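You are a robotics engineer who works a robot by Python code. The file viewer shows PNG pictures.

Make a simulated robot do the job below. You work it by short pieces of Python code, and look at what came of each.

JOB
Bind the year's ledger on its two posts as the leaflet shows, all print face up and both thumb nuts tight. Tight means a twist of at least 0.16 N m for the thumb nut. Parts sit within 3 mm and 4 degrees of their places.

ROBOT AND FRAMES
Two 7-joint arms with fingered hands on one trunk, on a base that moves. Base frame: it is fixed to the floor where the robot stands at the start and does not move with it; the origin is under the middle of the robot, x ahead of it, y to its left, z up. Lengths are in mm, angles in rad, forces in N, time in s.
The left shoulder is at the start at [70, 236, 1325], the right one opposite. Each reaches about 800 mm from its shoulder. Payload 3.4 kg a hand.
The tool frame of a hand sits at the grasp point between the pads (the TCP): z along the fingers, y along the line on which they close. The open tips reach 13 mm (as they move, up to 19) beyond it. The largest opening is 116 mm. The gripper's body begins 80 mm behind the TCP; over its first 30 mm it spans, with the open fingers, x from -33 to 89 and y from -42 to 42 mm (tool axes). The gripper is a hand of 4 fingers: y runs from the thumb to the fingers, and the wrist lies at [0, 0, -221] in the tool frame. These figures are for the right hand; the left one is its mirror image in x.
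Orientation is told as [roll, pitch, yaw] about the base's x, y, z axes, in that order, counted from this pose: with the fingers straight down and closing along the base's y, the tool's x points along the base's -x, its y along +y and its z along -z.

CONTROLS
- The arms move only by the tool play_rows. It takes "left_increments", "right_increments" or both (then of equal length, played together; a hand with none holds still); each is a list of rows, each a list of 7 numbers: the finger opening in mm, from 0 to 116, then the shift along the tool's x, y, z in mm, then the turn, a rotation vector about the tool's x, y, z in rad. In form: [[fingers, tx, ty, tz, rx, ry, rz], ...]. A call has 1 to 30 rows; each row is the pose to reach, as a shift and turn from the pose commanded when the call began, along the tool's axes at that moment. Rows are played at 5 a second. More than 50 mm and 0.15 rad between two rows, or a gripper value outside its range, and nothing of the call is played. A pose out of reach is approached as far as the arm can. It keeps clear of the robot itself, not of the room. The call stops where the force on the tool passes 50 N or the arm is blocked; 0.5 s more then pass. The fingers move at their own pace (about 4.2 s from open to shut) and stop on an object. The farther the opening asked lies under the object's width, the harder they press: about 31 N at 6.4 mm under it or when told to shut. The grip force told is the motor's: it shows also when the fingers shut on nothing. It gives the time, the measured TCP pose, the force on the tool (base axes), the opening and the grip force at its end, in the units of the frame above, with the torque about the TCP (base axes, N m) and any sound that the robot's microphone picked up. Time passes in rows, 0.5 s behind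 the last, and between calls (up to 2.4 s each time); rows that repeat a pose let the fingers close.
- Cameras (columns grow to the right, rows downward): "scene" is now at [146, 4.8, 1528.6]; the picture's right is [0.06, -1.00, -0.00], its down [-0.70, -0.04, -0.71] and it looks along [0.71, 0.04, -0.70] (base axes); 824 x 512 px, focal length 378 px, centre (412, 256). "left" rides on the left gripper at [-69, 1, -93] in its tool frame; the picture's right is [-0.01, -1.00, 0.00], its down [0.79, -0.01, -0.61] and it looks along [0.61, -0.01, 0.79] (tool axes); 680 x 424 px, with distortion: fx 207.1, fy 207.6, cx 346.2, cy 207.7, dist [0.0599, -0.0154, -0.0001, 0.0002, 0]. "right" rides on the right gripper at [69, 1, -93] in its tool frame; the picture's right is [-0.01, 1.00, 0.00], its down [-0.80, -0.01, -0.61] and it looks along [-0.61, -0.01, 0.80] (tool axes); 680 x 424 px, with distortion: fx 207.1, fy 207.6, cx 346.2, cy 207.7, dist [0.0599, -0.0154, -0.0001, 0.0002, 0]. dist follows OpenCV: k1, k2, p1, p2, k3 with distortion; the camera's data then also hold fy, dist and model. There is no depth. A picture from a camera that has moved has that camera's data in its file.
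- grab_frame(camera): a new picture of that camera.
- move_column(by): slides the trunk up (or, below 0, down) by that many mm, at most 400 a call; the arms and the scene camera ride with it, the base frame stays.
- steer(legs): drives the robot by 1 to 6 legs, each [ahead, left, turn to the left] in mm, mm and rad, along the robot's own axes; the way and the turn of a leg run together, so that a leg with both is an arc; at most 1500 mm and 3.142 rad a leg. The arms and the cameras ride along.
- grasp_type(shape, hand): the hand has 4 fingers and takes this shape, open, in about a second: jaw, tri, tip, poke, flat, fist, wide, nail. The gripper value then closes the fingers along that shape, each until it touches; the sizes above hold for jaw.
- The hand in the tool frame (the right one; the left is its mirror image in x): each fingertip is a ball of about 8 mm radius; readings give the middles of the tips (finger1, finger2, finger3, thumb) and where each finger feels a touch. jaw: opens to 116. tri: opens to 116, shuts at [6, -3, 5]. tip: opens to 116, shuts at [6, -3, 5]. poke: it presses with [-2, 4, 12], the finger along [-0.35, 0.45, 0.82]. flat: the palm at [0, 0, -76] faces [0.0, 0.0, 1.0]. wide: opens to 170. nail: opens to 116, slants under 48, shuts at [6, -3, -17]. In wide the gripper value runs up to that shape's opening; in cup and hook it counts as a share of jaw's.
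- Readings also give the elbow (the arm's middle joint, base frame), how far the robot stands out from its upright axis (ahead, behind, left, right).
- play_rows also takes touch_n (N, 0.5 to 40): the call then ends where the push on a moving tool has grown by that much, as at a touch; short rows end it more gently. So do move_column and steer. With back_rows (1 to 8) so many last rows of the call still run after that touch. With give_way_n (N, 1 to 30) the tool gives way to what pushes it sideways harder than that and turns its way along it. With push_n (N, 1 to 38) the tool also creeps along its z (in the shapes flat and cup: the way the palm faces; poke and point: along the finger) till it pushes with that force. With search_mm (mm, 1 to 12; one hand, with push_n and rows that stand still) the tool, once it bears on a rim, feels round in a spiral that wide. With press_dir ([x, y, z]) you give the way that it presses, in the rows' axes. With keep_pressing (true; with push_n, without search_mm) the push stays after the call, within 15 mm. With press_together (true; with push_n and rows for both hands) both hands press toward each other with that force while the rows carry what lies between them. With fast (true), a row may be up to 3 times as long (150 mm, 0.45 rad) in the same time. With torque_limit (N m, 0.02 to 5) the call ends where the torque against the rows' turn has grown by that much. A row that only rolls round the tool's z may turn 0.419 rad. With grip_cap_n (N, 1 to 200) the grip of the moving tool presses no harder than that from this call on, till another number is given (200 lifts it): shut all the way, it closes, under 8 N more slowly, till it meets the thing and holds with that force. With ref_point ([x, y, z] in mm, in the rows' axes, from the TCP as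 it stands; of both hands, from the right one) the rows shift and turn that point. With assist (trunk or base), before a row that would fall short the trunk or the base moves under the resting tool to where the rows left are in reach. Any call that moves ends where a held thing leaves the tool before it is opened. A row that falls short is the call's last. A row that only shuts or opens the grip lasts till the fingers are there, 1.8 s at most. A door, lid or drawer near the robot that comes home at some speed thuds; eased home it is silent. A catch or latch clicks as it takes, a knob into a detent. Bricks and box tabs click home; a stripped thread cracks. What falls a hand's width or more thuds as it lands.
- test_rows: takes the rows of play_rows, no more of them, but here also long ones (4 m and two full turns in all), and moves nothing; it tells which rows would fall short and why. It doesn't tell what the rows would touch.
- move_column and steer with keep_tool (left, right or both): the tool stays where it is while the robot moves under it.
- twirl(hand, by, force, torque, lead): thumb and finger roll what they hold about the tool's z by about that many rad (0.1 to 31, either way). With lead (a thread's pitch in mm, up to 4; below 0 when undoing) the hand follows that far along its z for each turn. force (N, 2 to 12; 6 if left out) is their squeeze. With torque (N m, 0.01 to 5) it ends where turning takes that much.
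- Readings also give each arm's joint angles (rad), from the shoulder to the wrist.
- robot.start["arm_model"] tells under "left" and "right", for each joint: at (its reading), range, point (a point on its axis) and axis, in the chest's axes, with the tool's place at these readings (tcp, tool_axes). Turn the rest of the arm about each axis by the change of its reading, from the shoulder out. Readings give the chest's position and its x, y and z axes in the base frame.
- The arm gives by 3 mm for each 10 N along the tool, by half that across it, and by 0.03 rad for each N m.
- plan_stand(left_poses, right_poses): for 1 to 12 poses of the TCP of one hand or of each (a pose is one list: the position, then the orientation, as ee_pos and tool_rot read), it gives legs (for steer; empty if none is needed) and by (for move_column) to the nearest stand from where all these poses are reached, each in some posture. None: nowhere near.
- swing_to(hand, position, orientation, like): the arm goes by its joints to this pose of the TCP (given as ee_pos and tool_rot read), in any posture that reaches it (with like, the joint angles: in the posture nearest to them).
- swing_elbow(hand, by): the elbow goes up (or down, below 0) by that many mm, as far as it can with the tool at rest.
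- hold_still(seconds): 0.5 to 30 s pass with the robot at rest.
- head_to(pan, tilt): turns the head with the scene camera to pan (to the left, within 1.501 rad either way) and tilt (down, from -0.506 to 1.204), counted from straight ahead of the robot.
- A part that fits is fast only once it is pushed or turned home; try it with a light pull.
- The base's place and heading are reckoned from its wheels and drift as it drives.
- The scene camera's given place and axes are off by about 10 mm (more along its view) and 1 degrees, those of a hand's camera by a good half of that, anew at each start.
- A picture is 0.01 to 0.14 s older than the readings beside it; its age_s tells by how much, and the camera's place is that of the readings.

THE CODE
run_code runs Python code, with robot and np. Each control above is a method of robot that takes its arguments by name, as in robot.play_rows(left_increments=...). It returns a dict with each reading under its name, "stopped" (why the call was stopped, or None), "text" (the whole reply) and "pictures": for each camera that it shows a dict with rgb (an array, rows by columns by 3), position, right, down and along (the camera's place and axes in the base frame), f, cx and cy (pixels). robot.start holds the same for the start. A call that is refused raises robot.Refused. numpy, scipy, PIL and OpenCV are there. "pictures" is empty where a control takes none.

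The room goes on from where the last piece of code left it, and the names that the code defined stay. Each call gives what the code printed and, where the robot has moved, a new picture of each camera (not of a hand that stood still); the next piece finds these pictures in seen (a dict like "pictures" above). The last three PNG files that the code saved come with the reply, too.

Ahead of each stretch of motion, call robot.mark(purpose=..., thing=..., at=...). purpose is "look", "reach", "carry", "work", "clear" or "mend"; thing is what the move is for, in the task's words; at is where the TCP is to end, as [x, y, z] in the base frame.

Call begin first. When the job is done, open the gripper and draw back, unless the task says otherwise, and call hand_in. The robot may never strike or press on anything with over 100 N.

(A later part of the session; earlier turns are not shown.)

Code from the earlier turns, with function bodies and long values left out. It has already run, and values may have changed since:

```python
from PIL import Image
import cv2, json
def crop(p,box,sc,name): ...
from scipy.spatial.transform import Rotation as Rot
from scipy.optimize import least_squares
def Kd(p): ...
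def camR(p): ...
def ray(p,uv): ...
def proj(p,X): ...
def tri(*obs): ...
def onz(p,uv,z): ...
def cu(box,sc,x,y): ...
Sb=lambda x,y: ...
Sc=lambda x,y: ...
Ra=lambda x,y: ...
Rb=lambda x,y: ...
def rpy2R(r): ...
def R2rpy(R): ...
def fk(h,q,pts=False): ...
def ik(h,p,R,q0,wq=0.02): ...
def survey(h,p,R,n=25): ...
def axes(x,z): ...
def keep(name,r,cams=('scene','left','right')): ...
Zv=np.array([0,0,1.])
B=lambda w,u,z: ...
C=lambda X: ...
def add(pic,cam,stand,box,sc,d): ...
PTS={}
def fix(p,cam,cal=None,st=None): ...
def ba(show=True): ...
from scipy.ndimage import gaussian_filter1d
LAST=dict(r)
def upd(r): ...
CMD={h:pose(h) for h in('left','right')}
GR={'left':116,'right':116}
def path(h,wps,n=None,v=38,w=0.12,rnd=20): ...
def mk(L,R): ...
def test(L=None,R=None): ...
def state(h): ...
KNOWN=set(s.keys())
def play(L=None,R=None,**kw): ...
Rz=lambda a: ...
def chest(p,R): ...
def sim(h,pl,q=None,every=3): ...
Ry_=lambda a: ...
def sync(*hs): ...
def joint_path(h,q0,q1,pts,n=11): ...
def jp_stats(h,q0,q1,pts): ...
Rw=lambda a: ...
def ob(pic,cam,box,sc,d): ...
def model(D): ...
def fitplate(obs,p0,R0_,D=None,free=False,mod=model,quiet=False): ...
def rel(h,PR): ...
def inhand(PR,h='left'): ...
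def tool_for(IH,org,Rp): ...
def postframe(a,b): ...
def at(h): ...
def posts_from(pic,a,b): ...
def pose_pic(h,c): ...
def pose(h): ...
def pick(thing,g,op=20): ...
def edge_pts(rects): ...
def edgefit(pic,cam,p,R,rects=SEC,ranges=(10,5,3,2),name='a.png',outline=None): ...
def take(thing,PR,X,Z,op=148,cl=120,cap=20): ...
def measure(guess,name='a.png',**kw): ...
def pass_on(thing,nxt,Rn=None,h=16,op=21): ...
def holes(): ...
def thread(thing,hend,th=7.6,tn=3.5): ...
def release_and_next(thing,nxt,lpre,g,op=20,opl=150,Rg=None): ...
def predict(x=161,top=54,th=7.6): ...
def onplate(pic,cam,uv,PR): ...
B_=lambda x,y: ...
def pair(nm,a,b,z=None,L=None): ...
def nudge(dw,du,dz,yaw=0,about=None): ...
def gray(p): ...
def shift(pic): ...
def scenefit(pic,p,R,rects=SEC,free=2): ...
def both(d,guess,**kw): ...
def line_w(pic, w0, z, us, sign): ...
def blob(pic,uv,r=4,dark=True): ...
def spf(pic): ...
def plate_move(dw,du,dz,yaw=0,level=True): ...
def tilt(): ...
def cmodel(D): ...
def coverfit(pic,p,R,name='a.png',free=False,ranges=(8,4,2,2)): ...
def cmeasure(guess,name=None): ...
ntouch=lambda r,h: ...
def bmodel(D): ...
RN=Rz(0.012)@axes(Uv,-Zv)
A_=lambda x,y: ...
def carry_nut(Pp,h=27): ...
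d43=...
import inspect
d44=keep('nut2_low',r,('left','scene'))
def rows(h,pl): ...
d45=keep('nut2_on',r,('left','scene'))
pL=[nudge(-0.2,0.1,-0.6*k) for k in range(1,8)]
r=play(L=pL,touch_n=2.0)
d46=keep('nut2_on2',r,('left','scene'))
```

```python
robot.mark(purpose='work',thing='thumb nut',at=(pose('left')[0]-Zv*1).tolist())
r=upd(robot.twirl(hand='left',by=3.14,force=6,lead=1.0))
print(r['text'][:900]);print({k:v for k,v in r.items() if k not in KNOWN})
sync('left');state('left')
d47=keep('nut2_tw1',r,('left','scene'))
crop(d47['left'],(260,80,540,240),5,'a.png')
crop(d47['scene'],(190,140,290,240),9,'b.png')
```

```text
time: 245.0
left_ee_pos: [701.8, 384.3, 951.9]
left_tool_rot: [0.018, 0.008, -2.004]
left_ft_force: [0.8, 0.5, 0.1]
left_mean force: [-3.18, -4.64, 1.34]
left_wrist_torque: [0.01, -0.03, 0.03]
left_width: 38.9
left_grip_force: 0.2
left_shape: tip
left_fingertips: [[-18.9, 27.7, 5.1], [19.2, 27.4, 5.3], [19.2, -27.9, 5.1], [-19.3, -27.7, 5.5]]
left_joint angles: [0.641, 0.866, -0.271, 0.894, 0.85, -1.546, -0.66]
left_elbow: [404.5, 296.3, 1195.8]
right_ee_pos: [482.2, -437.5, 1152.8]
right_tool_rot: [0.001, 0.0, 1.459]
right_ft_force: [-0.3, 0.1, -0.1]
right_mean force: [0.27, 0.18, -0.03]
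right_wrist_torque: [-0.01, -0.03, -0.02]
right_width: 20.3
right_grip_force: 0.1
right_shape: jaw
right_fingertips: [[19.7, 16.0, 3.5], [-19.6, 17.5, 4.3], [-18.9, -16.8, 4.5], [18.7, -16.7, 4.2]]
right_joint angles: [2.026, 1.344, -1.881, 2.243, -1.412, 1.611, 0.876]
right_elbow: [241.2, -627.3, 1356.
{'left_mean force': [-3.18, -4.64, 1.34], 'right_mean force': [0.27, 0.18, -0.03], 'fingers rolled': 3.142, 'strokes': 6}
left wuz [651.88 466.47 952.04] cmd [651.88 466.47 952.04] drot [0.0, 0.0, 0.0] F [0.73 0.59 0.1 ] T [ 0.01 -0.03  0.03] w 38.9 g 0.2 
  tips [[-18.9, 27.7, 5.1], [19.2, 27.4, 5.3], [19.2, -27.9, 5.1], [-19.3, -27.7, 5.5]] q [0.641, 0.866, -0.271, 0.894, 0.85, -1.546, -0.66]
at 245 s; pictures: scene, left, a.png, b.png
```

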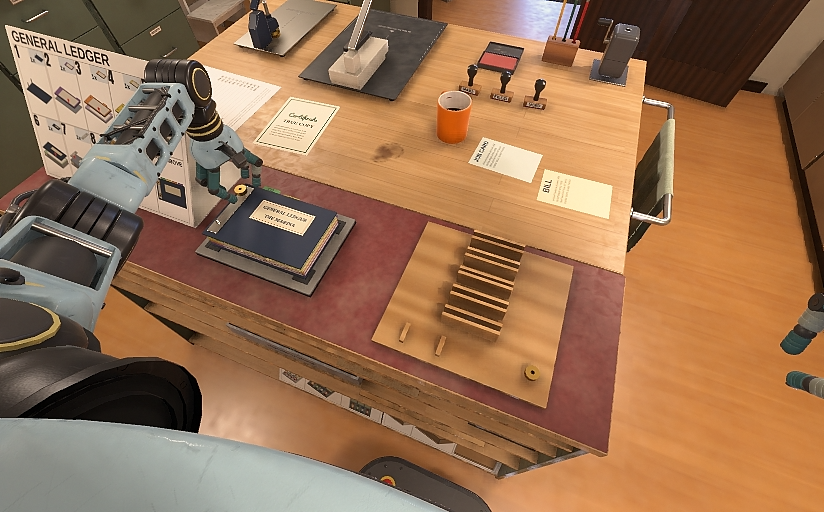

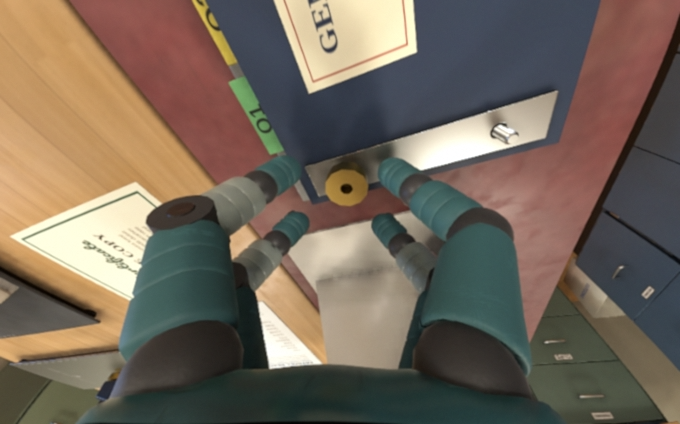

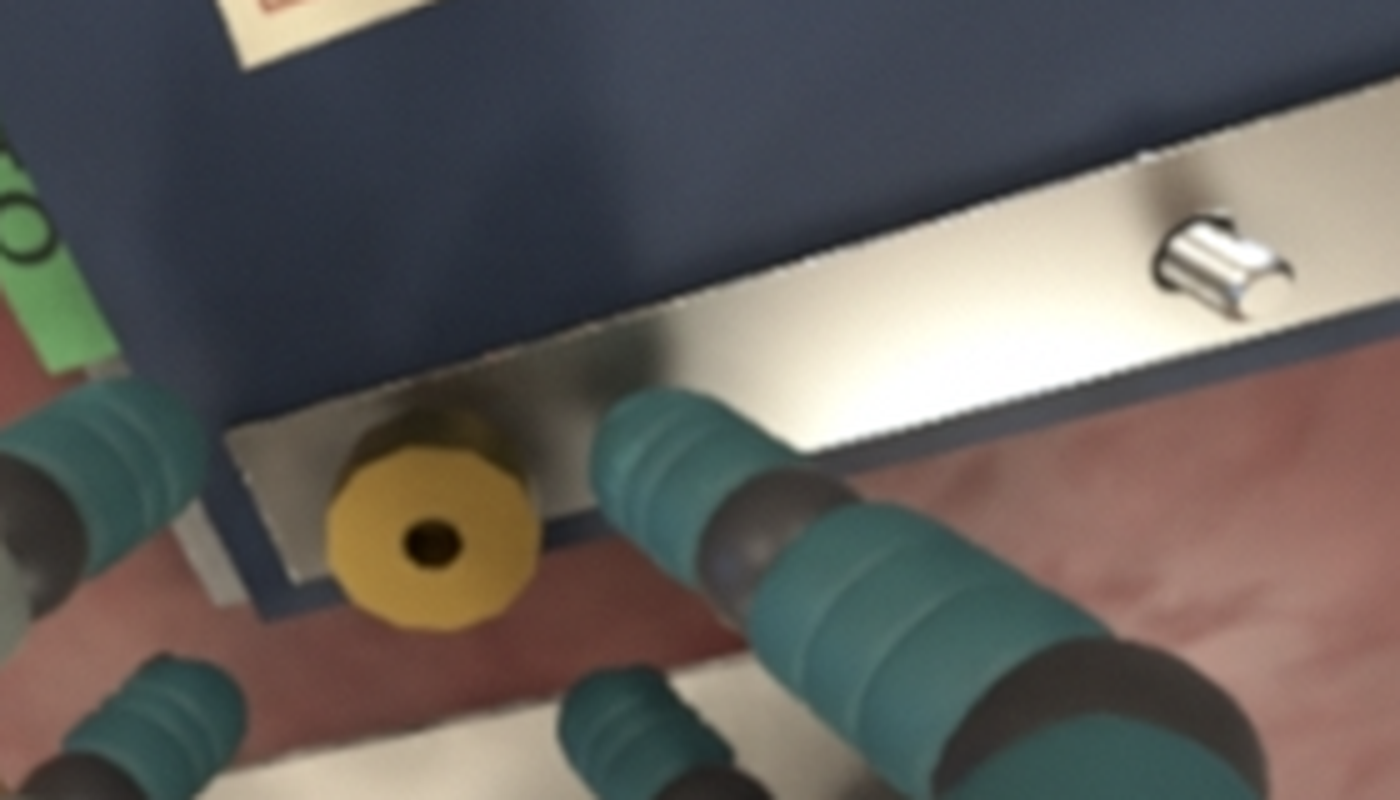

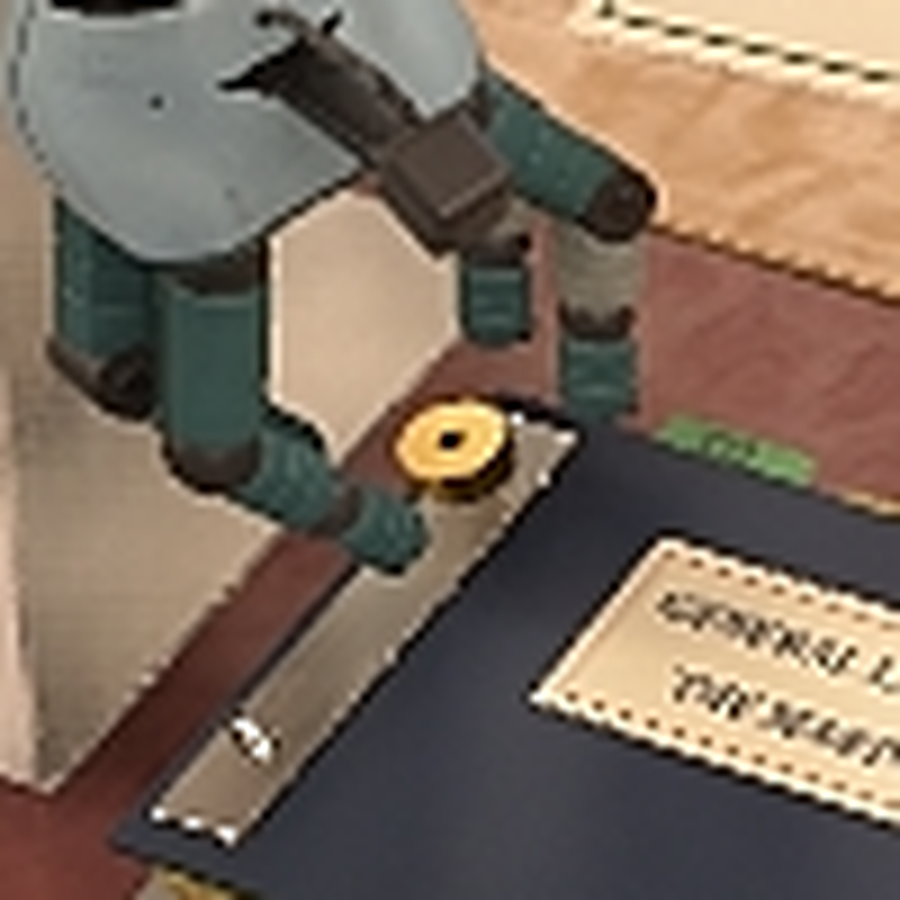

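```python
print(r['text'][900:])
a=Image.fromarray(d46['scene']['rgb']).crop((180,170,370,305)).resize((1140,810),Image.LANCZOS)
b=Image.fromarray(d47['scene']['rgb']).crop((180,170,370,305)).resize((1140,810),Image.LANCZOS)
a.save('a.png');b.save('b.png')
def shift(A,Bp,box):
    x0,y0,x1,y1=box
    g=lambda p:cv2.cvtColor(p['rgb'],cv2.COLOR_RGB2GRAY).astype(np.float32)
    W=np.array([[1,0,x0],[0,1,y0]],np.float32)
    cc,W=cv2.findTransformECC(g(A)[y0:y1,x0:x1],g(Bp),W,cv2.MOTION_TRANSLATION,(3,200,1e-6),None,1)
    return W[:,2]-[x0,y0]
for nm,bx,z in(('label',(255,200,316,236),931),('jigL',(192,240,206,258),885),('jigN',(298,282,322,300),885),('jigR',(346,212,360,232),885),('cert',(262,98,340,156),880),('board',(370,315,460,365),888),('leaflet',(150,195,200,228),900),('leaftop',(4,25,60,90),1100)):
    s_=shift(d46['scene'],d47['scene'],bx);c=np.array([bx[0]+bx[2],bx[1]+bx[3]])/2;pfx=fix(d46['scene'],'scene')
    print(nm,s_.round(2),C(onz(pfx,c+s_,z)-onz(pfx,c,z)))
```

```text
9]
trunk travel left (down, up): [-831.0, 109.0]
robot x, y, heading: [149.6, -115.9, -0.127]
stands out: [553.0, 263.0, 610.0, 563.0]
chest position: [153.1, -115.5, 1324.8]
chest axes: [[0.9923, -0.1242, -0.0022], [0.1242, 0.9923, -0.0004], [0.0023, 0.0002, 1.0]]
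head pan, tilt: [0.379, 0.981]
fingers rolled: 3.142
strokes: 6
label [-0.57  0.33] [-1.13  0.57  0.  ]
jigL [0.16 0.35] [-0.57 -0.87  0.  ]
jigN [-0.05  0.34] [-0.66 -0.28  0.  ]
jigR [-0.06  0.35] [-0.88 -0.31  0.  ]
cert [0.23 0.04] [ 0.09 -0.62  0.  ]
board [-0.09  0.31] [-0.57 -0.06  0.  ]
leaflet [-0.08  0.19] [-0.48 -0.2   0.  ]
leaftop [0.21 0.54] [-1.26 -2.16  0.  ]
at 245 s; pictures: a.png, b.png
```

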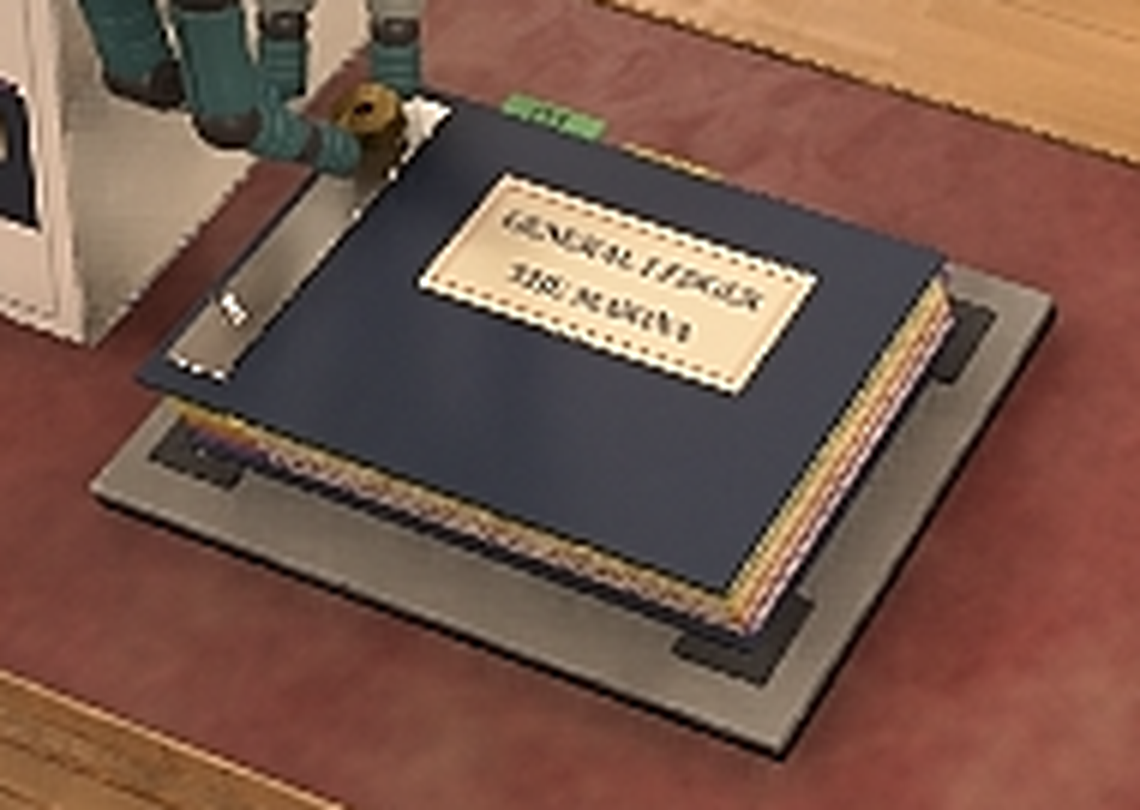

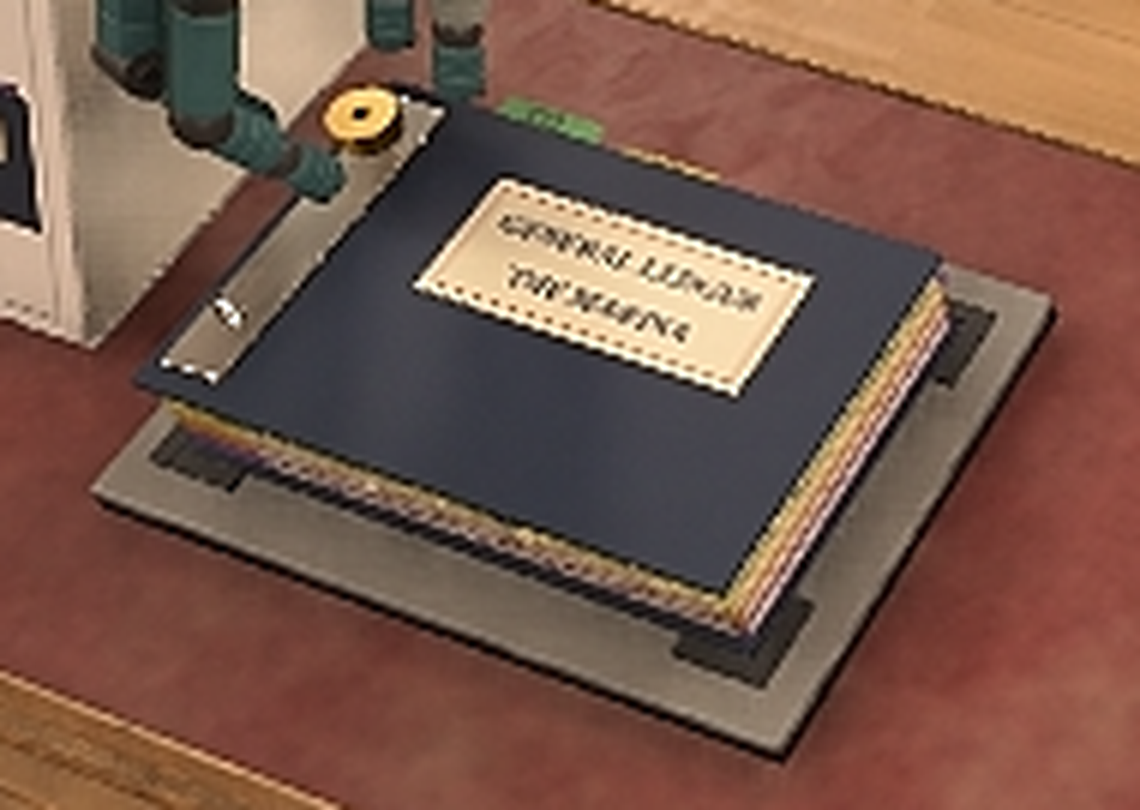

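```python
from scipy.ndimage import map_coordinates
def nutfit(pic,g,draw=None):
    """g: guess of top centre in tool frame -> top centre in tool frame, phase"""
    pf=fix(pic,'left');p,R=pose_pic('left',pic);im=pic['rgb'].astype(float);Y=im[...,0]*.5+im[...,1]*.5-im[...,2]
    x=np.r_[g,0.0]
    for it in range(3):
        c=p+R@x[:3];E=[]
        for a in np.arange(0,2*np.pi,np.pi/48):
            rr=np.linspace(8 if it else 6,14 if it else 16,61);uv=proj(pf,c+np.outer(rr,[np.cos(a),np.sin(a),0]))
            v=map_coordinates(Y,[uv[:,1]-.5,uv[:,0]-.5],order=3);gr=-np.gradient(gaussian_filter1d(v,1.5));k=gr.argmax()
            if 6<k<54 and v[:k].max()-v[k:].min()>25:
                w_=np.clip(gr[k-6:k+7]-gr[k]*.4,0,None);E.append((uv[k-6:k+7]*w_[:,None]).sum(0)/w_.sum())
        rs=np.array([ray(pf,e)[1] for e in E]);o=pf['position']
        def f(x):
            c=p+R@x[:3];X=o+rs*((c[2]-o[2])/rs[:,2])[:,None]-c;a=np.arctan2(X[:,1],X[:,0])
            return np.hypot(X[:,0],X[:,1])*np.cos((a-x[3])%(np.pi/6)-np.pi/12)-11*np.cos(np.pi/12)
        s_=min((least_squares(f,np.r_[x[:3],ph],loss='soft_l1',f_scale=.1) for ph in(0,.17,.35)),key=lambda s:s.cost);x=s_.x
    hole=blob(pic,proj(pf,p+R@x[:3])[0],9);H=R.T@(onz(pf,hole,(p+R@x[:3])[2])-p)
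    print('nut tool',x[:3].round(2),'hole',H.round(2),'phase %.1f'%np.degrees(x[3]%(np.pi/6)),'n',len(E),'rms %.2f'%np.sqrt((s_.fun**2).mean()),'wuz',C(p+R@x[:3]))
    return x[:3]
for d in(d43,d44,d45,d46): nutfit(d['left'],[-19.3,0,1])
n47=nutfit(d47['left'],[-10,-3,0])
p,R=pose('left');print(Rot.from_matrix(R@RN.T).as_rotvec(),Rot.from_matrix(rpy2R(LAST['left_tool_rot'])@RN.T).as_rotvec().tolist())
print(Rot.from_matrix(R@RN.T).as_rotvec().tolist())
pf=fix(d44['left'],'left')
for uv in((412,232),(385,290),(357,362)):
    print([C(onz(pf,uv,z)) for z in(880,950,1000,1020)])
crop(d44['left'],(240,190,480,380),5,'a.png')
print(PTS if len(PTS)<60 else np.shape(PTS))
```

```text
nut tool [-22.1   -0.38  -3.62] hole [-22.18  -0.44  -3.62] phase 29.0 n 92 rms 0.41 wuz [647.05 451.73 989.62]
nut tool [-22.23  -0.35  -3.9 ] hole [-22.32  -0.43  -3.9 ] phase 28.6 n 96 rms 0.32 wuz [645.52 453.57 965.18]
nut tool [-21.6   -0.61  -3.12] hole [-21.68  -0.7   -3.12] phase 28.9 n 95 rms 0.48 wuz [645.27 454.6  956.41]
nut tool [-21.84  -0.34  -4.09] hole [-21.96  -0.42  -4.09] phase 28.6 n 96 rms 0.36 wuz [644.99 453.66 955.58]
nut tool [-13.33  -3.89  -4.12] hole [-13.47  -3.95  -4.12] phase 16.8 n 96 rms 0.08 wuz [644.   454.98 956.  ]
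[ 0.   -0.02 -0.33] [0.0029099045470725557, -0.019569480605047575, -0.3252651211740389]
[0.001031247499713917, -0.019778532693588518, -0.32517870056359865]
[array([563.92, 571.77, 880.  ]), array([595.75, 505.27, 950.  ]), array([ 618.47,  457.77, 1000.  ]), array([ 627.57,  438.77, 1020.  ])]
[array([578.  , 691.29, 880.  ]), array([604.15, 576.66, 950.  ]), array([ 622.83,  494.78, 1000.  ]), array([ 630.3 ,  462.02, 1020.  ])]
[array([601.96, 984.54, 880.  ]), array([618.46, 751.8 , 950.  ]), array([ 630.25,  585.56, 1000.  ]), array([ 634.96,  519.07, 1020.  ])]
{'barL': array([511.48,  -9.53, 900.31]), 'barR': array([502.66, -89.05, 900.32]), 'boardBL': array([762.77,   5.67, 887.84]), 'boardBR': array([ 730.88, -291.35,  887.87]), 'boardFL': array([487.37,  35.26, 887.82]), 'boardFR': array([ 455.1 , -260.72,  887.89]), 'cBR': array([709.86, 166.57, 896.2 ]), 'cFL': array([579.81, 413.19, 896.27]), 'cFR': array([554.76, 183.16, 896.24]), 'gTL': array([ 691.27,  -27.96, 1022.76]), 'gTR': array([ 667.89, -235.66, 1022.72]), 'gh2': array([688.43, -41.22, 997.34]), 'jBL': array([751.58, 408.36, 892.15]), 'jBR': array([724.73, 151.35, 892.18]), 'jFL': array([565.04, 428.05, 892.1 ]), 'jFR': array([537.44, 171.14, 892.13]), 'nTL': array([ 648.02,  -28.52, 1029.17]), 'nTR': array([ 625.86, -241.8 , 1029.19]), 'nh2': array([648.24, -44.8 , 997.5 ]), 'nut1': array([ 500.41, -232.87,  901.13]), 'nut2': array([ 597.88, -250.44,  901.17]), 'oTL': array([ 732.15,  -40.07, 1022.74]), 'oTR': array([ 710.04, -248.47, 1022.71]), 'oh2': array([730.99, -53.64, 996.82]), 'p1b': array([614.88, 384.48, 897.27]), 'p1t': array([614.9 , 384.47, 945.87]), 'p2b': array([694.43, 376.21, 897.22]), 'p2t': array([694.4 , 376.24, 945.86]), 'pTL': array([ 605.63,  -18.13, 1022.9 ]), 'pTR': array([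 582.84, -226.45, 1022.82]), 'ph2': array([603.91, -31.71, 996.23]), 'yBL': array([562.96, -21.88, 887.9 ]), 'yBR': array([ 539.81, -229.73,  887.92]), 'yTL': array([ 561.96,  -21.3 , 1022.78]), 'yTR': array([ 539.12, -229.49, 1022.84]), 'yh1': array([559.64, -35.54, 917.08]), 'yh2': array([560.38, -35.78, 995.89]), 'ph1': array([603.32, -30.61, 917.56]), 'A_hb': array([618.96, 384.98, 968.19]), 'A_lb': array([599.48, 368.98, 967.52]), 'A_lrb': array([581.08, 200.69, 965.83]), 'A_lrt': array([695.81, 188.01, 965.19]), 'A_rb': array([570.73, 194.01, 965.42]), 'B_hb': array([ 633.29,  185.04, 1125.29]), 'B_ht': array([ 625.42,  138.22, 1189.66]), 'B_lb': array([ 633.25,  181.24, 1100.13]), 'B_lt': array([ 621.55,  113.46, 1192.86]), 'B_rb': array([616.95,  45.4 , 987.3 ]), 'B_sb': array([ 637.66,  212.15, 1111.22]), 'B_st': array([ 624.78,  133.22, 1219.81])}
at 245 s; pictures: a.png
```

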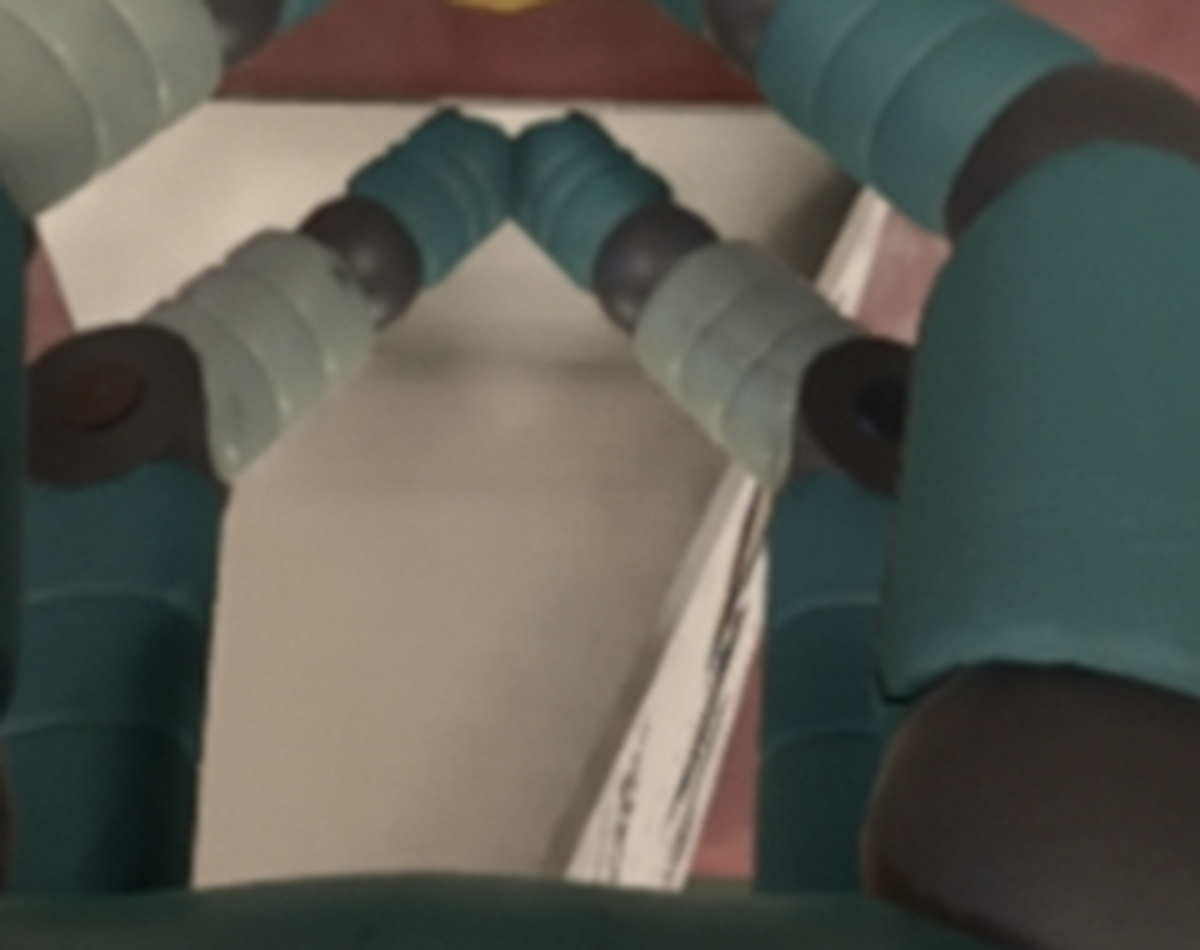

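```python
src=inspect.getsource(nutfit).replace('-11*np.cos','-11.5*np.cos');exec(src)
n47=nutfit(d47['left'],[-10,-3,0])
sync('left');p,R=CMD['left'];AX=p+R@n47;AX[2]=p[2]
PIN=np.array([-19.2,0,0.])
def at_ang(a,dz=0): 
    Ra=Rz(-a)@RN;return AX+Zv*dz-Ra@PIN,Ra
def arc(a1,g,dz=0,step=0.14,ease=2.6):
    p,R=CMD['left'];x=RN.T@R[:,0];a0=np.arctan2(x[1],x[0])
    n=int(np.ceil(abs(a1-a0)/step))+2;k=np.arange(1,n+1);sp=np.minimum(1,np.minimum(k,n+1-k)/ease);s_=np.cumsum(sp)/sp.sum()
    p0,R0_=at_ang(a0);ep=p-p0;er=Rot.from_matrix(R@R0_.T).as_rotvec();out=[]
    for t in s_:
        pa,Ra=at_ang(a0+(a1-a0)*t,dz*t);b=max(0,1-t*3)
        out.append((pa+ep*b,Rot.from_rotvec(er*b).as_matrix()@Ra,g))
    return out
pL=arc(-2.2,31,step=0.24)
print(len(pL));t=robot.test_rows(**mk(pL,None))['text'];print(t);assert 'short' not in t
robot.mark(purpose='reach',thing='thumb nut',at=pL[-1][0].tolist())
r=play(L=pL,fast=True)
d48=keep('nut2_back',r,('left','scene'))
nutfit(d48['left'],[-19,0,0])
crop(d48['left'],(240,80,460,240),5,'a.png')
```

```text
nut tool [-10.8   -3.92  -0.09] hole [-10.95  -3.99  -0.09] phase 16.7 n 96 rms 0.09 wuz [644.82 457.4  951.99]
13
every row is in reach
left fingertips at the last pose, as now bent (base frame): [[680.0, 401.0, 947.0], [647.0, 382.0, 947.0], [675.0, 334.0, 947.0], [708.0, 353.0, 947.0]]
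left wuz [628.97 445.42 953.56] cmd [629.44 445.92 952.04] drot [0.0045, 0.007, -0.0014] F [0.58 0.17 0.  ] T [-0.    0.01  0.04] w 30.5 g 0.0 
  tips [[-18.4, 23.6, 4.3], [19.0, 24.2, 4.0], [18.6, -23.2, 3.6], [-19.3, -23.6, 5.2]] q [0.459, 0.689, 0.141, 1.115, 0.531, -1.737, 1.82]
t 248.2 stopped None {"left joints allow a turn about the tool's z of": [5.061, -1.745]}
nut tool [-19.23  -1.41   0.25] hole [-19.24  -1.23   0.25] phase 17.6 n 93 rms 0.11 wuz [645.23 455.78 953.23]
at 248 s; pictures: scene, left, a.png
```

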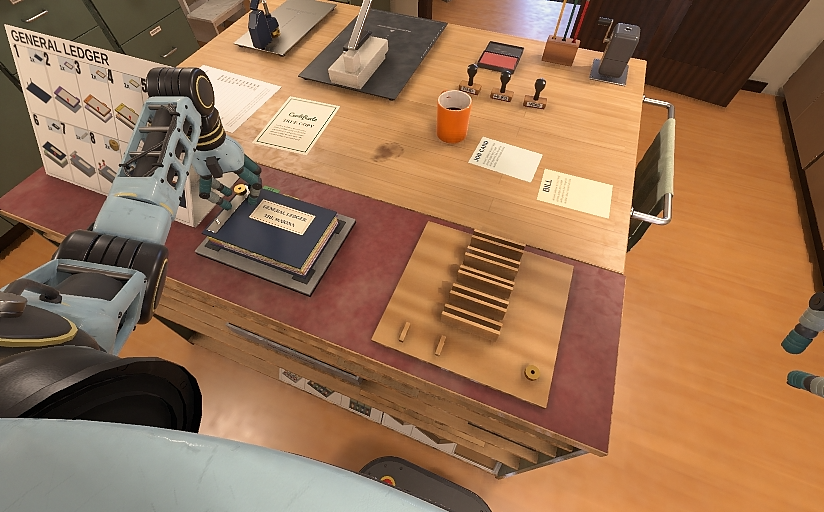

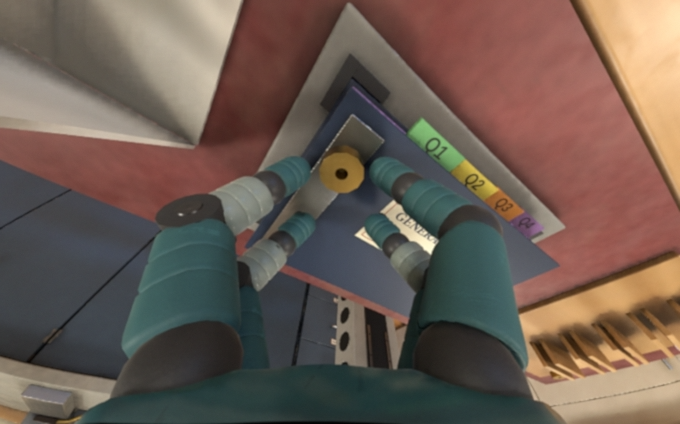

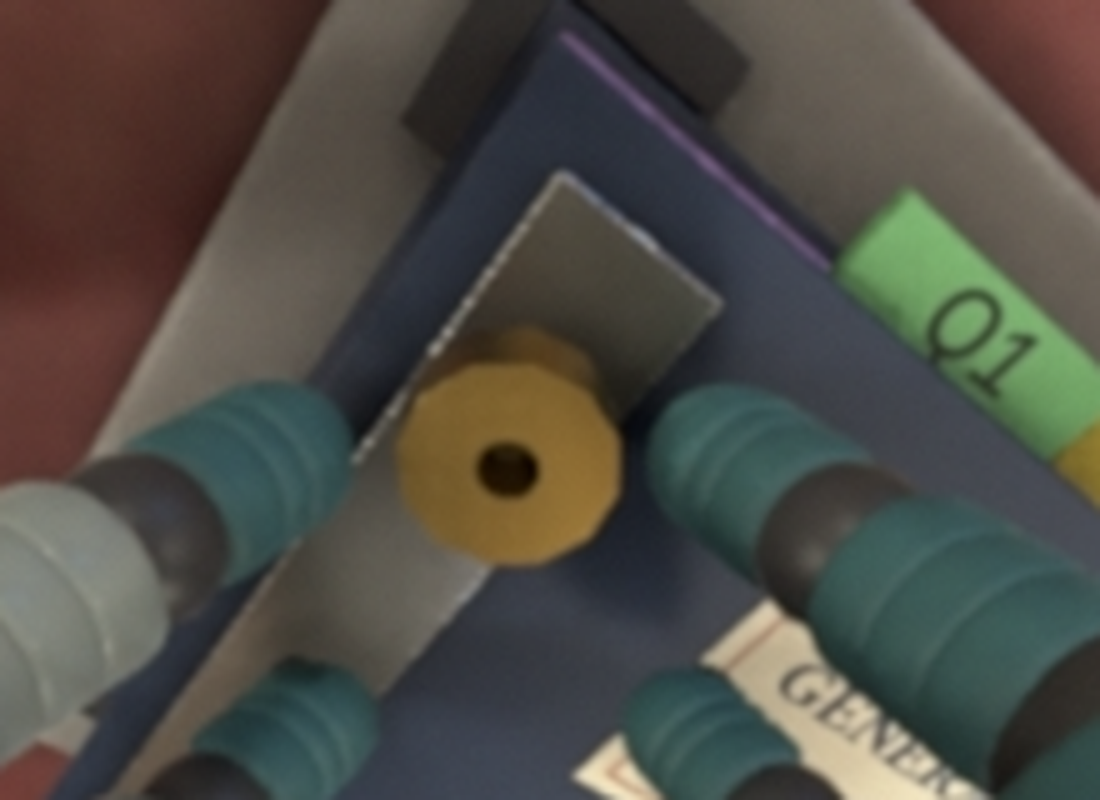

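```python
def tq(r=None):
    p,R=CMD['left'];F=np.array(LAST['left_ft_force']);T=np.array(LAST['left_wrist_torque'])
    return (T+np.cross(-R@PIN,F))[2]
def playref(pl,**kw):
    p0,R0_=CMD['left']
    inc=[[float(g),*map(float,np.round(R0_.T@(p+R@PIN-p0-R0_@PIN),4)),*map(float,np.round(Rot.from_matrix(R0_.T@R).as_rotvec(),6))] for p,R,g in pl]
    z=np.unwrap([a[6] for a in inc])
    for a,b in zip(inc,z):
        if abs(a[6]-b)>1: a[4:6]=[float(v*b/a[6]) for v in a[4:6]];a[6]=float(b)
    r=upd(robot.play_rows(left_increments=inc,ref_point=PIN.tolist(),**kw));GR['left']=pl[-1][2]
    if r['stopped']:
        p,R=pose('left');x=RN.T@R[:,0];a=np.arctan2(x[1],x[0]);CMD['left']=at_ang(a);print('angle',a)
    else: CMD['left']=pl[-1][:2]
    AX[2]=CMD['left'][0][2]
    state('left');print('t',r['time'],'stopped',r['stopped'],'Tnut %.3f'%tq(),{k:v for k,v in r.items() if k not in KNOWN and 'stopped' not in k});return r
AX+=CMD['left'][1]@[0,-0.9,0]
p0=CMD['left'];CMD['left']=at_ang(-2.2)
pL=[(*CMD['left'],27),(*CMD['left'],14)]+arc(2.2,14,dz=-0.7,step=0.19);CMD['left']=p0
print(len(pL))
robot.mark(purpose='work',thing='thumb nut',at=pL[-1][0].tolist())
r=playref(pL,fast=True,torque_limit=0.15,grip_cap_n=10)
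d49=keep('nut2_s1',r,('left','scene'))
nutfit(d49['left'],[-19,0,0])
crop(d49['left'],(240,80,460,240),5,'a.png')
```

```text
28
left wuz [660.74 445.84 951.18] cmd [661.02 445.57 951.34] drot [0.003, 0.0016, -0.006] F [ 1.12 -0.07 -0.2 ] T [0.02 0.01 0.03] w 16.6 g 9.8 
  tips [[-18.9, 15.7, 3.9], [19.1, 5.6, 1.1], [18.8, -7.1, 1.3], [-19.3, -16.3, 4.1]] q [0.71, 0.901, -0.476, 0.911, 0.972, -1.524, -2.447]
t 255.0 stopped None Tnut 11.384 {'left_touch': [[-18.3, 10.7, 3.8], None, None, [-18.1, -11.3, 3.5]], "left joints allow a turn about the tool's z of": [0.524, -5.76]}
nut tool [-18.94  -0.59   0.82] hole [-19.17  -0.61   0.82] phase 6.2 n 94 rms 0.63 wuz [645.7  457.37 950.42]
at 255 s; pictures: scene, left, a.png
```

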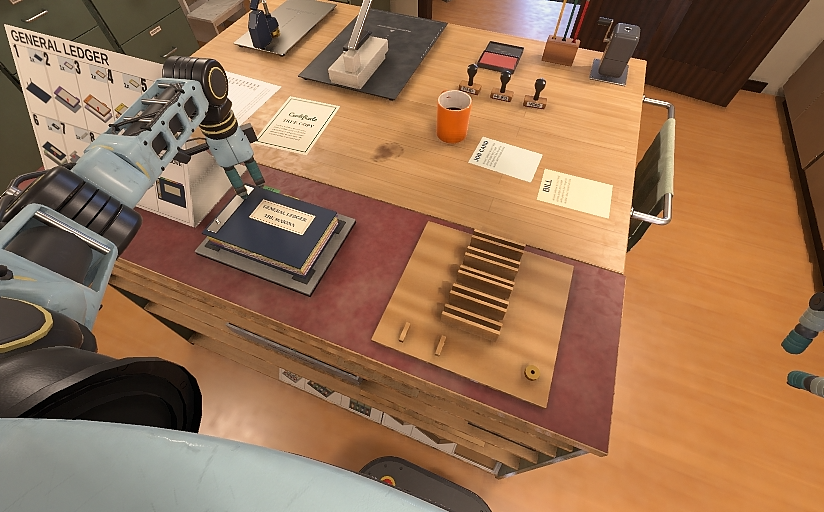

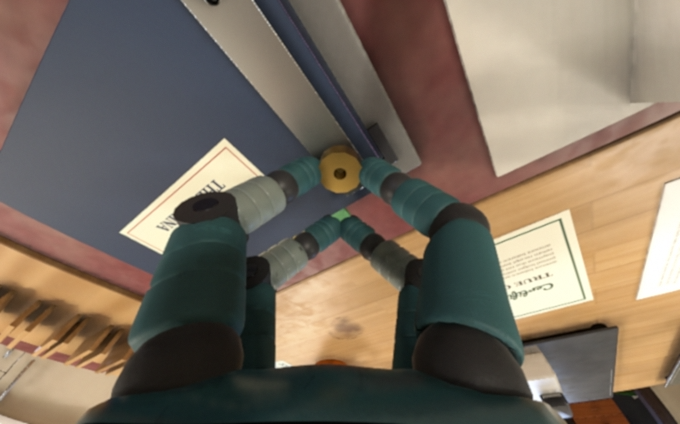

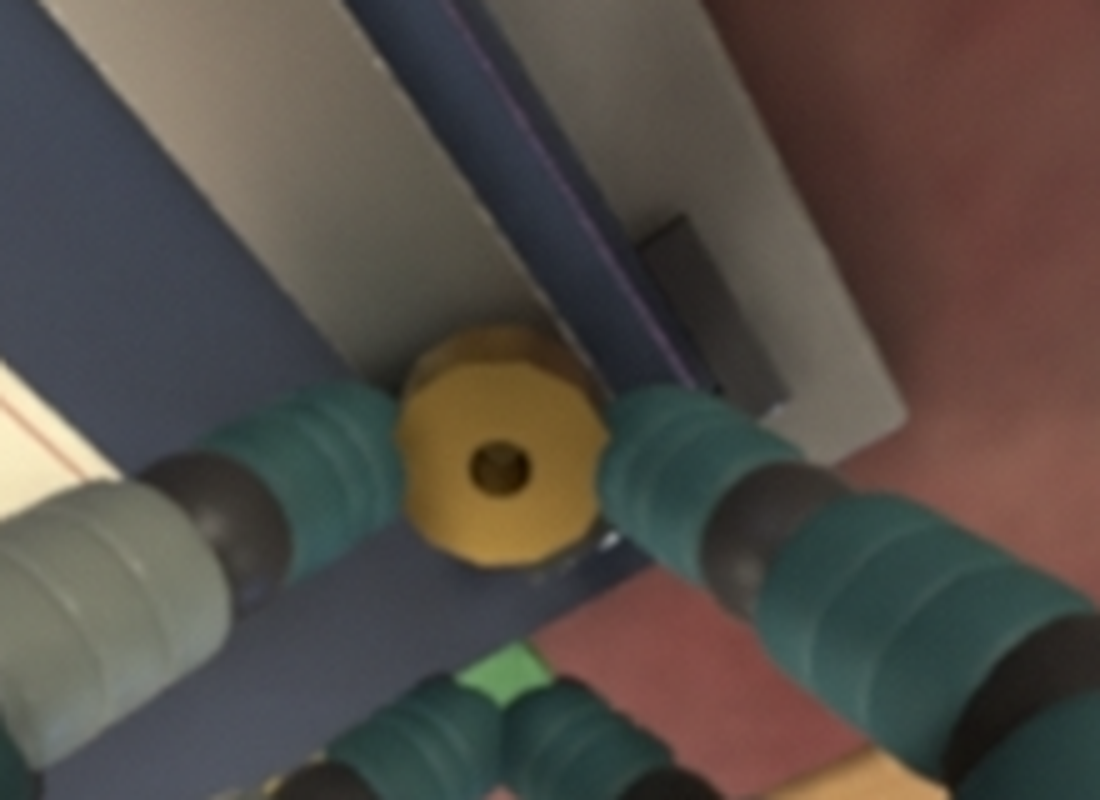

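```python
def tq(r=None):
    p,R=CMD['left'];F=np.array(LAST['left_ft_force']);T=np.array(LAST['left_wrist_torque'])
    return (T+np.cross(-R@PIN/1000,F))[2]
def windback(a=-2.2,dz=0):
    pL=[(*CMD['left'],30)]+arc(a,30,dz=dz,step=0.28)
    robot.mark(purpose='reach',thing='thumb nut',at=pL[-1][0].tolist())
    r=playref(pL,fast=True);d=keep('back',r,('left',));return nutfit(d['left'],[-19,0,0.5]),d
def stroke(a=2.2,dz=-1.0,lim=0.12,cap=8,corr=None):
    p0=CMD['left'];pL=[]
    if corr is not None:
        AX[:]+=p0[1]@np.r_[corr,0];CMD['left']=(p0[0]+p0[1]@np.r_[corr,0],p0[1]);pL=[(*CMD['left'],27)]
    pL+=[(*CMD['left'],14)]+arc(a,14,dz=dz,step=0.19);CMD['left']=p0
    robot.mark(purpose='work',thing='thumb nut',at=pL[-1][0].tolist())
    r=playref(pL,fast=True,torque_limit=lim,grip_cap_n=cap);d=keep('stroke',r,('left','scene'));nutfit(d['left'],[-19,0,0.5]);return r,d
n_,d50=windback()
e=n_[:2]-[-19.2,-0.3];print(e);assert np.abs(e).max()<1.2
r,d51=stroke()
crop(d50['left'],(240,80,460,240),5,'a.png');crop(d51['left'],(240,80,460,240),5,'b.png')
```

```text
left wuz [629.55 444.49 951.78] cmd [629.98 445.19 951.34] drot [-0.0019, 0.0037, 0.0004] F [-0.06 -0.31 -0.8 ] T [ 0.   -0.02  0.02] w 30.0 g 0.0 
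  tips [[-19.8, 23.1, 5.3], [19.1, 23.3, 4.0], [19.1, -22.1, 5.0], [-18.9, -22.4, 5.4]] q [0.454, 0.693, 0.138, 1.117, 0.541, -1.731, 1.829]
t 260.0 stopped None Tnut 0.024 {"left joints allow a turn about the tool's z of": [5.061, -1.745]}
nut tool [-19.76  -0.4    0.39] hole [-19.73  -0.2    0.39] phase 5.8 n 92 rms 0.10 wuz [645.61 455.99 951.31]
[-0.56 -0.1 ]
left wuz [660.34 444.94 949.75] cmd [661.02 445.57 950.34] drot [0.0041, 0.0012, -0.0048] F [3.34 0.7  0.9 ] T [ 0.04 -0.02 -0.02] w 17.5 g 8.5 
  tips [[-19.0, 17.1, 3.6], [18.8, 7.9, 0.6], [19.5, -6.8, 0.5], [-18.7, -16.4, 4.0]] q [0.703, 0.902, -0.478, 0.916, 0.974, -1.517, -2.442]
t 266.5 stopped None Tnut 0.028 {'left_touch': [[-17.7, 11.1, 3.8], None, None, [-19.3, -10.5, 4.3]], "left joints allow a turn about the tool's z of": [0.524, -5.76]}
nut tool [-19.08  -0.65  -0.5 ] hole [-19.49  -0.77  -0.5 ] phase 29.1 n 96 rms 0.48 wuz [645.22 456.58 950.33]
at 267 s; pictures: scene, a.png, b.png
```

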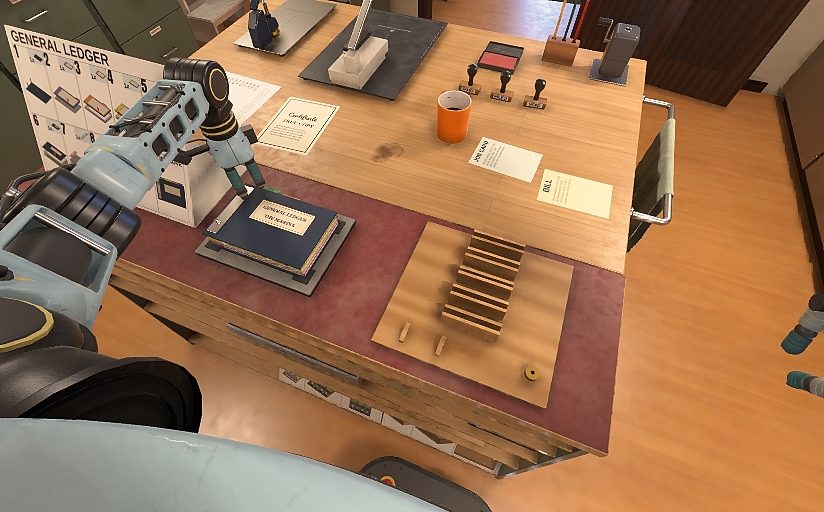

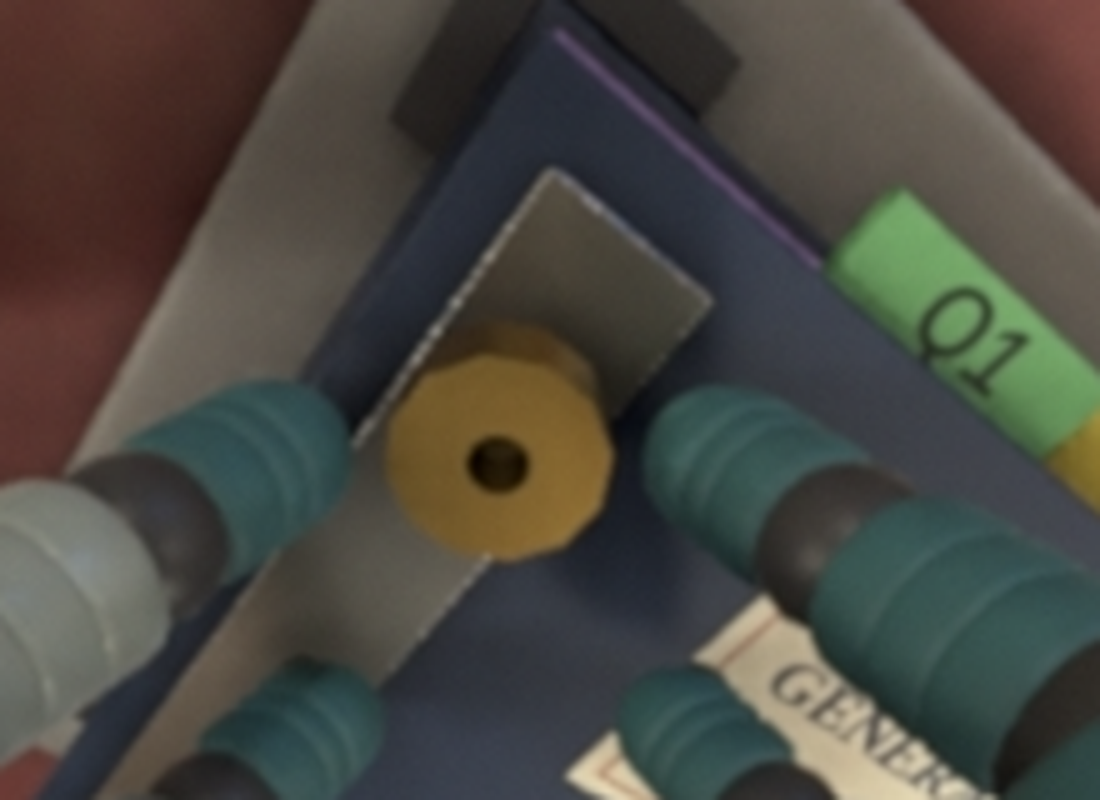

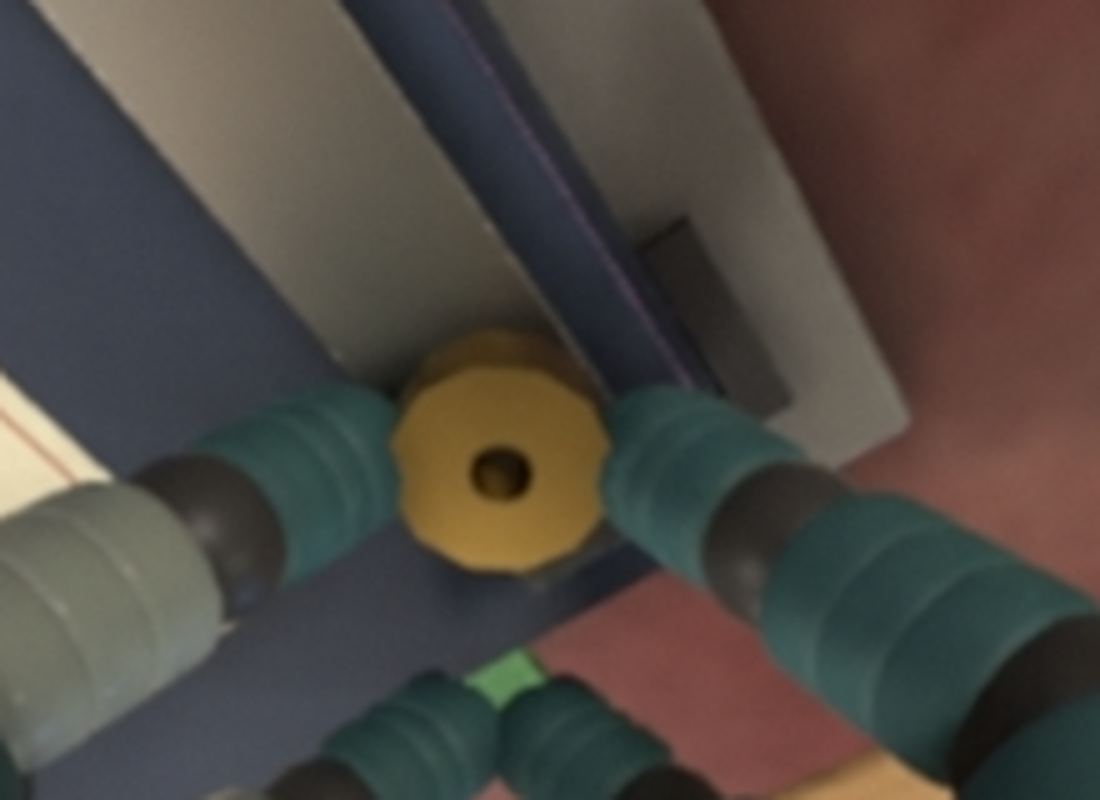

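```python
AX+=B(0.3,0,0)
n_,d52=windback()
e=n_[:2]-[-19.2,-0.3];print(e);assert np.abs(e).max()<1.2
r,d53=stroke(dz=-0.5)
crop(d52['left'],(240,80,460,240),5,'a.png');crop(d53['left'],(240,80,460,240),5,'b.png')
```

```text
left wuz [629.47 443.64 950.6 ] cmd [630.28 445.19 950.34] drot [-0.0019, 0.0039, -0.0042] F [-0.08 -0.21  1.3 ] T [-0.01 -0.02  0.  ] w 31.2 g 0.0 
  tips [[-19.2, 23.1, 3.0], [19.6, 22.9, 5.0], [18.6, -23.0, 3.5], [-19.8, -22.9, 4.5]] q [0.459, 0.703, 0.117, 1.112, 0.559, -1.724, 1.834]
t 271.5 stopped None Tnut 0.002 {"left joints allow a turn about the tool's z of": [5.061, -1.745]}
nut tool [-19.11   0.38   0.37] hole [-19.14   0.59   0.37] phase 28.3 n 96 rms 0.11 wuz [644.61 455.31 950.14]
[0.09 0.68]
left wuz [659.56 446.64 949.63] cmd [661.32 445.57 949.84] drot [0.002, 0.0016, -0.0034] F [ 0.42 -0.15 -0.2 ] T [-0.05  0.   -0.01] w 18.1 g 4.1 
  tips [[-19.5, 18.1, 4.7], [19.1, 10.8, 2.8], [18.8, -10.9, 2.6], [-18.8, -17.2, 4.1]] q [0.71, 0.904, -0.487, 0.909, 0.983, -1.517, -2.443]
t 278.1 stopped None Tnut -0.008 {'left_touch': [[-18.4, 10.6, 4.3], None, None, [-18.8, -10.9, 3.2]], "left joints allow a turn about the tool's z of": [0.524, -5.76]}
nut tool [-18.36  -0.17   0.29] hole [-18.68  -0.36   0.29] phase 27.3 n 96 rms 0.28 wuz [644.71 457.45 949.38]
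at 278 s; pictures: scene, a.png, b.png
```

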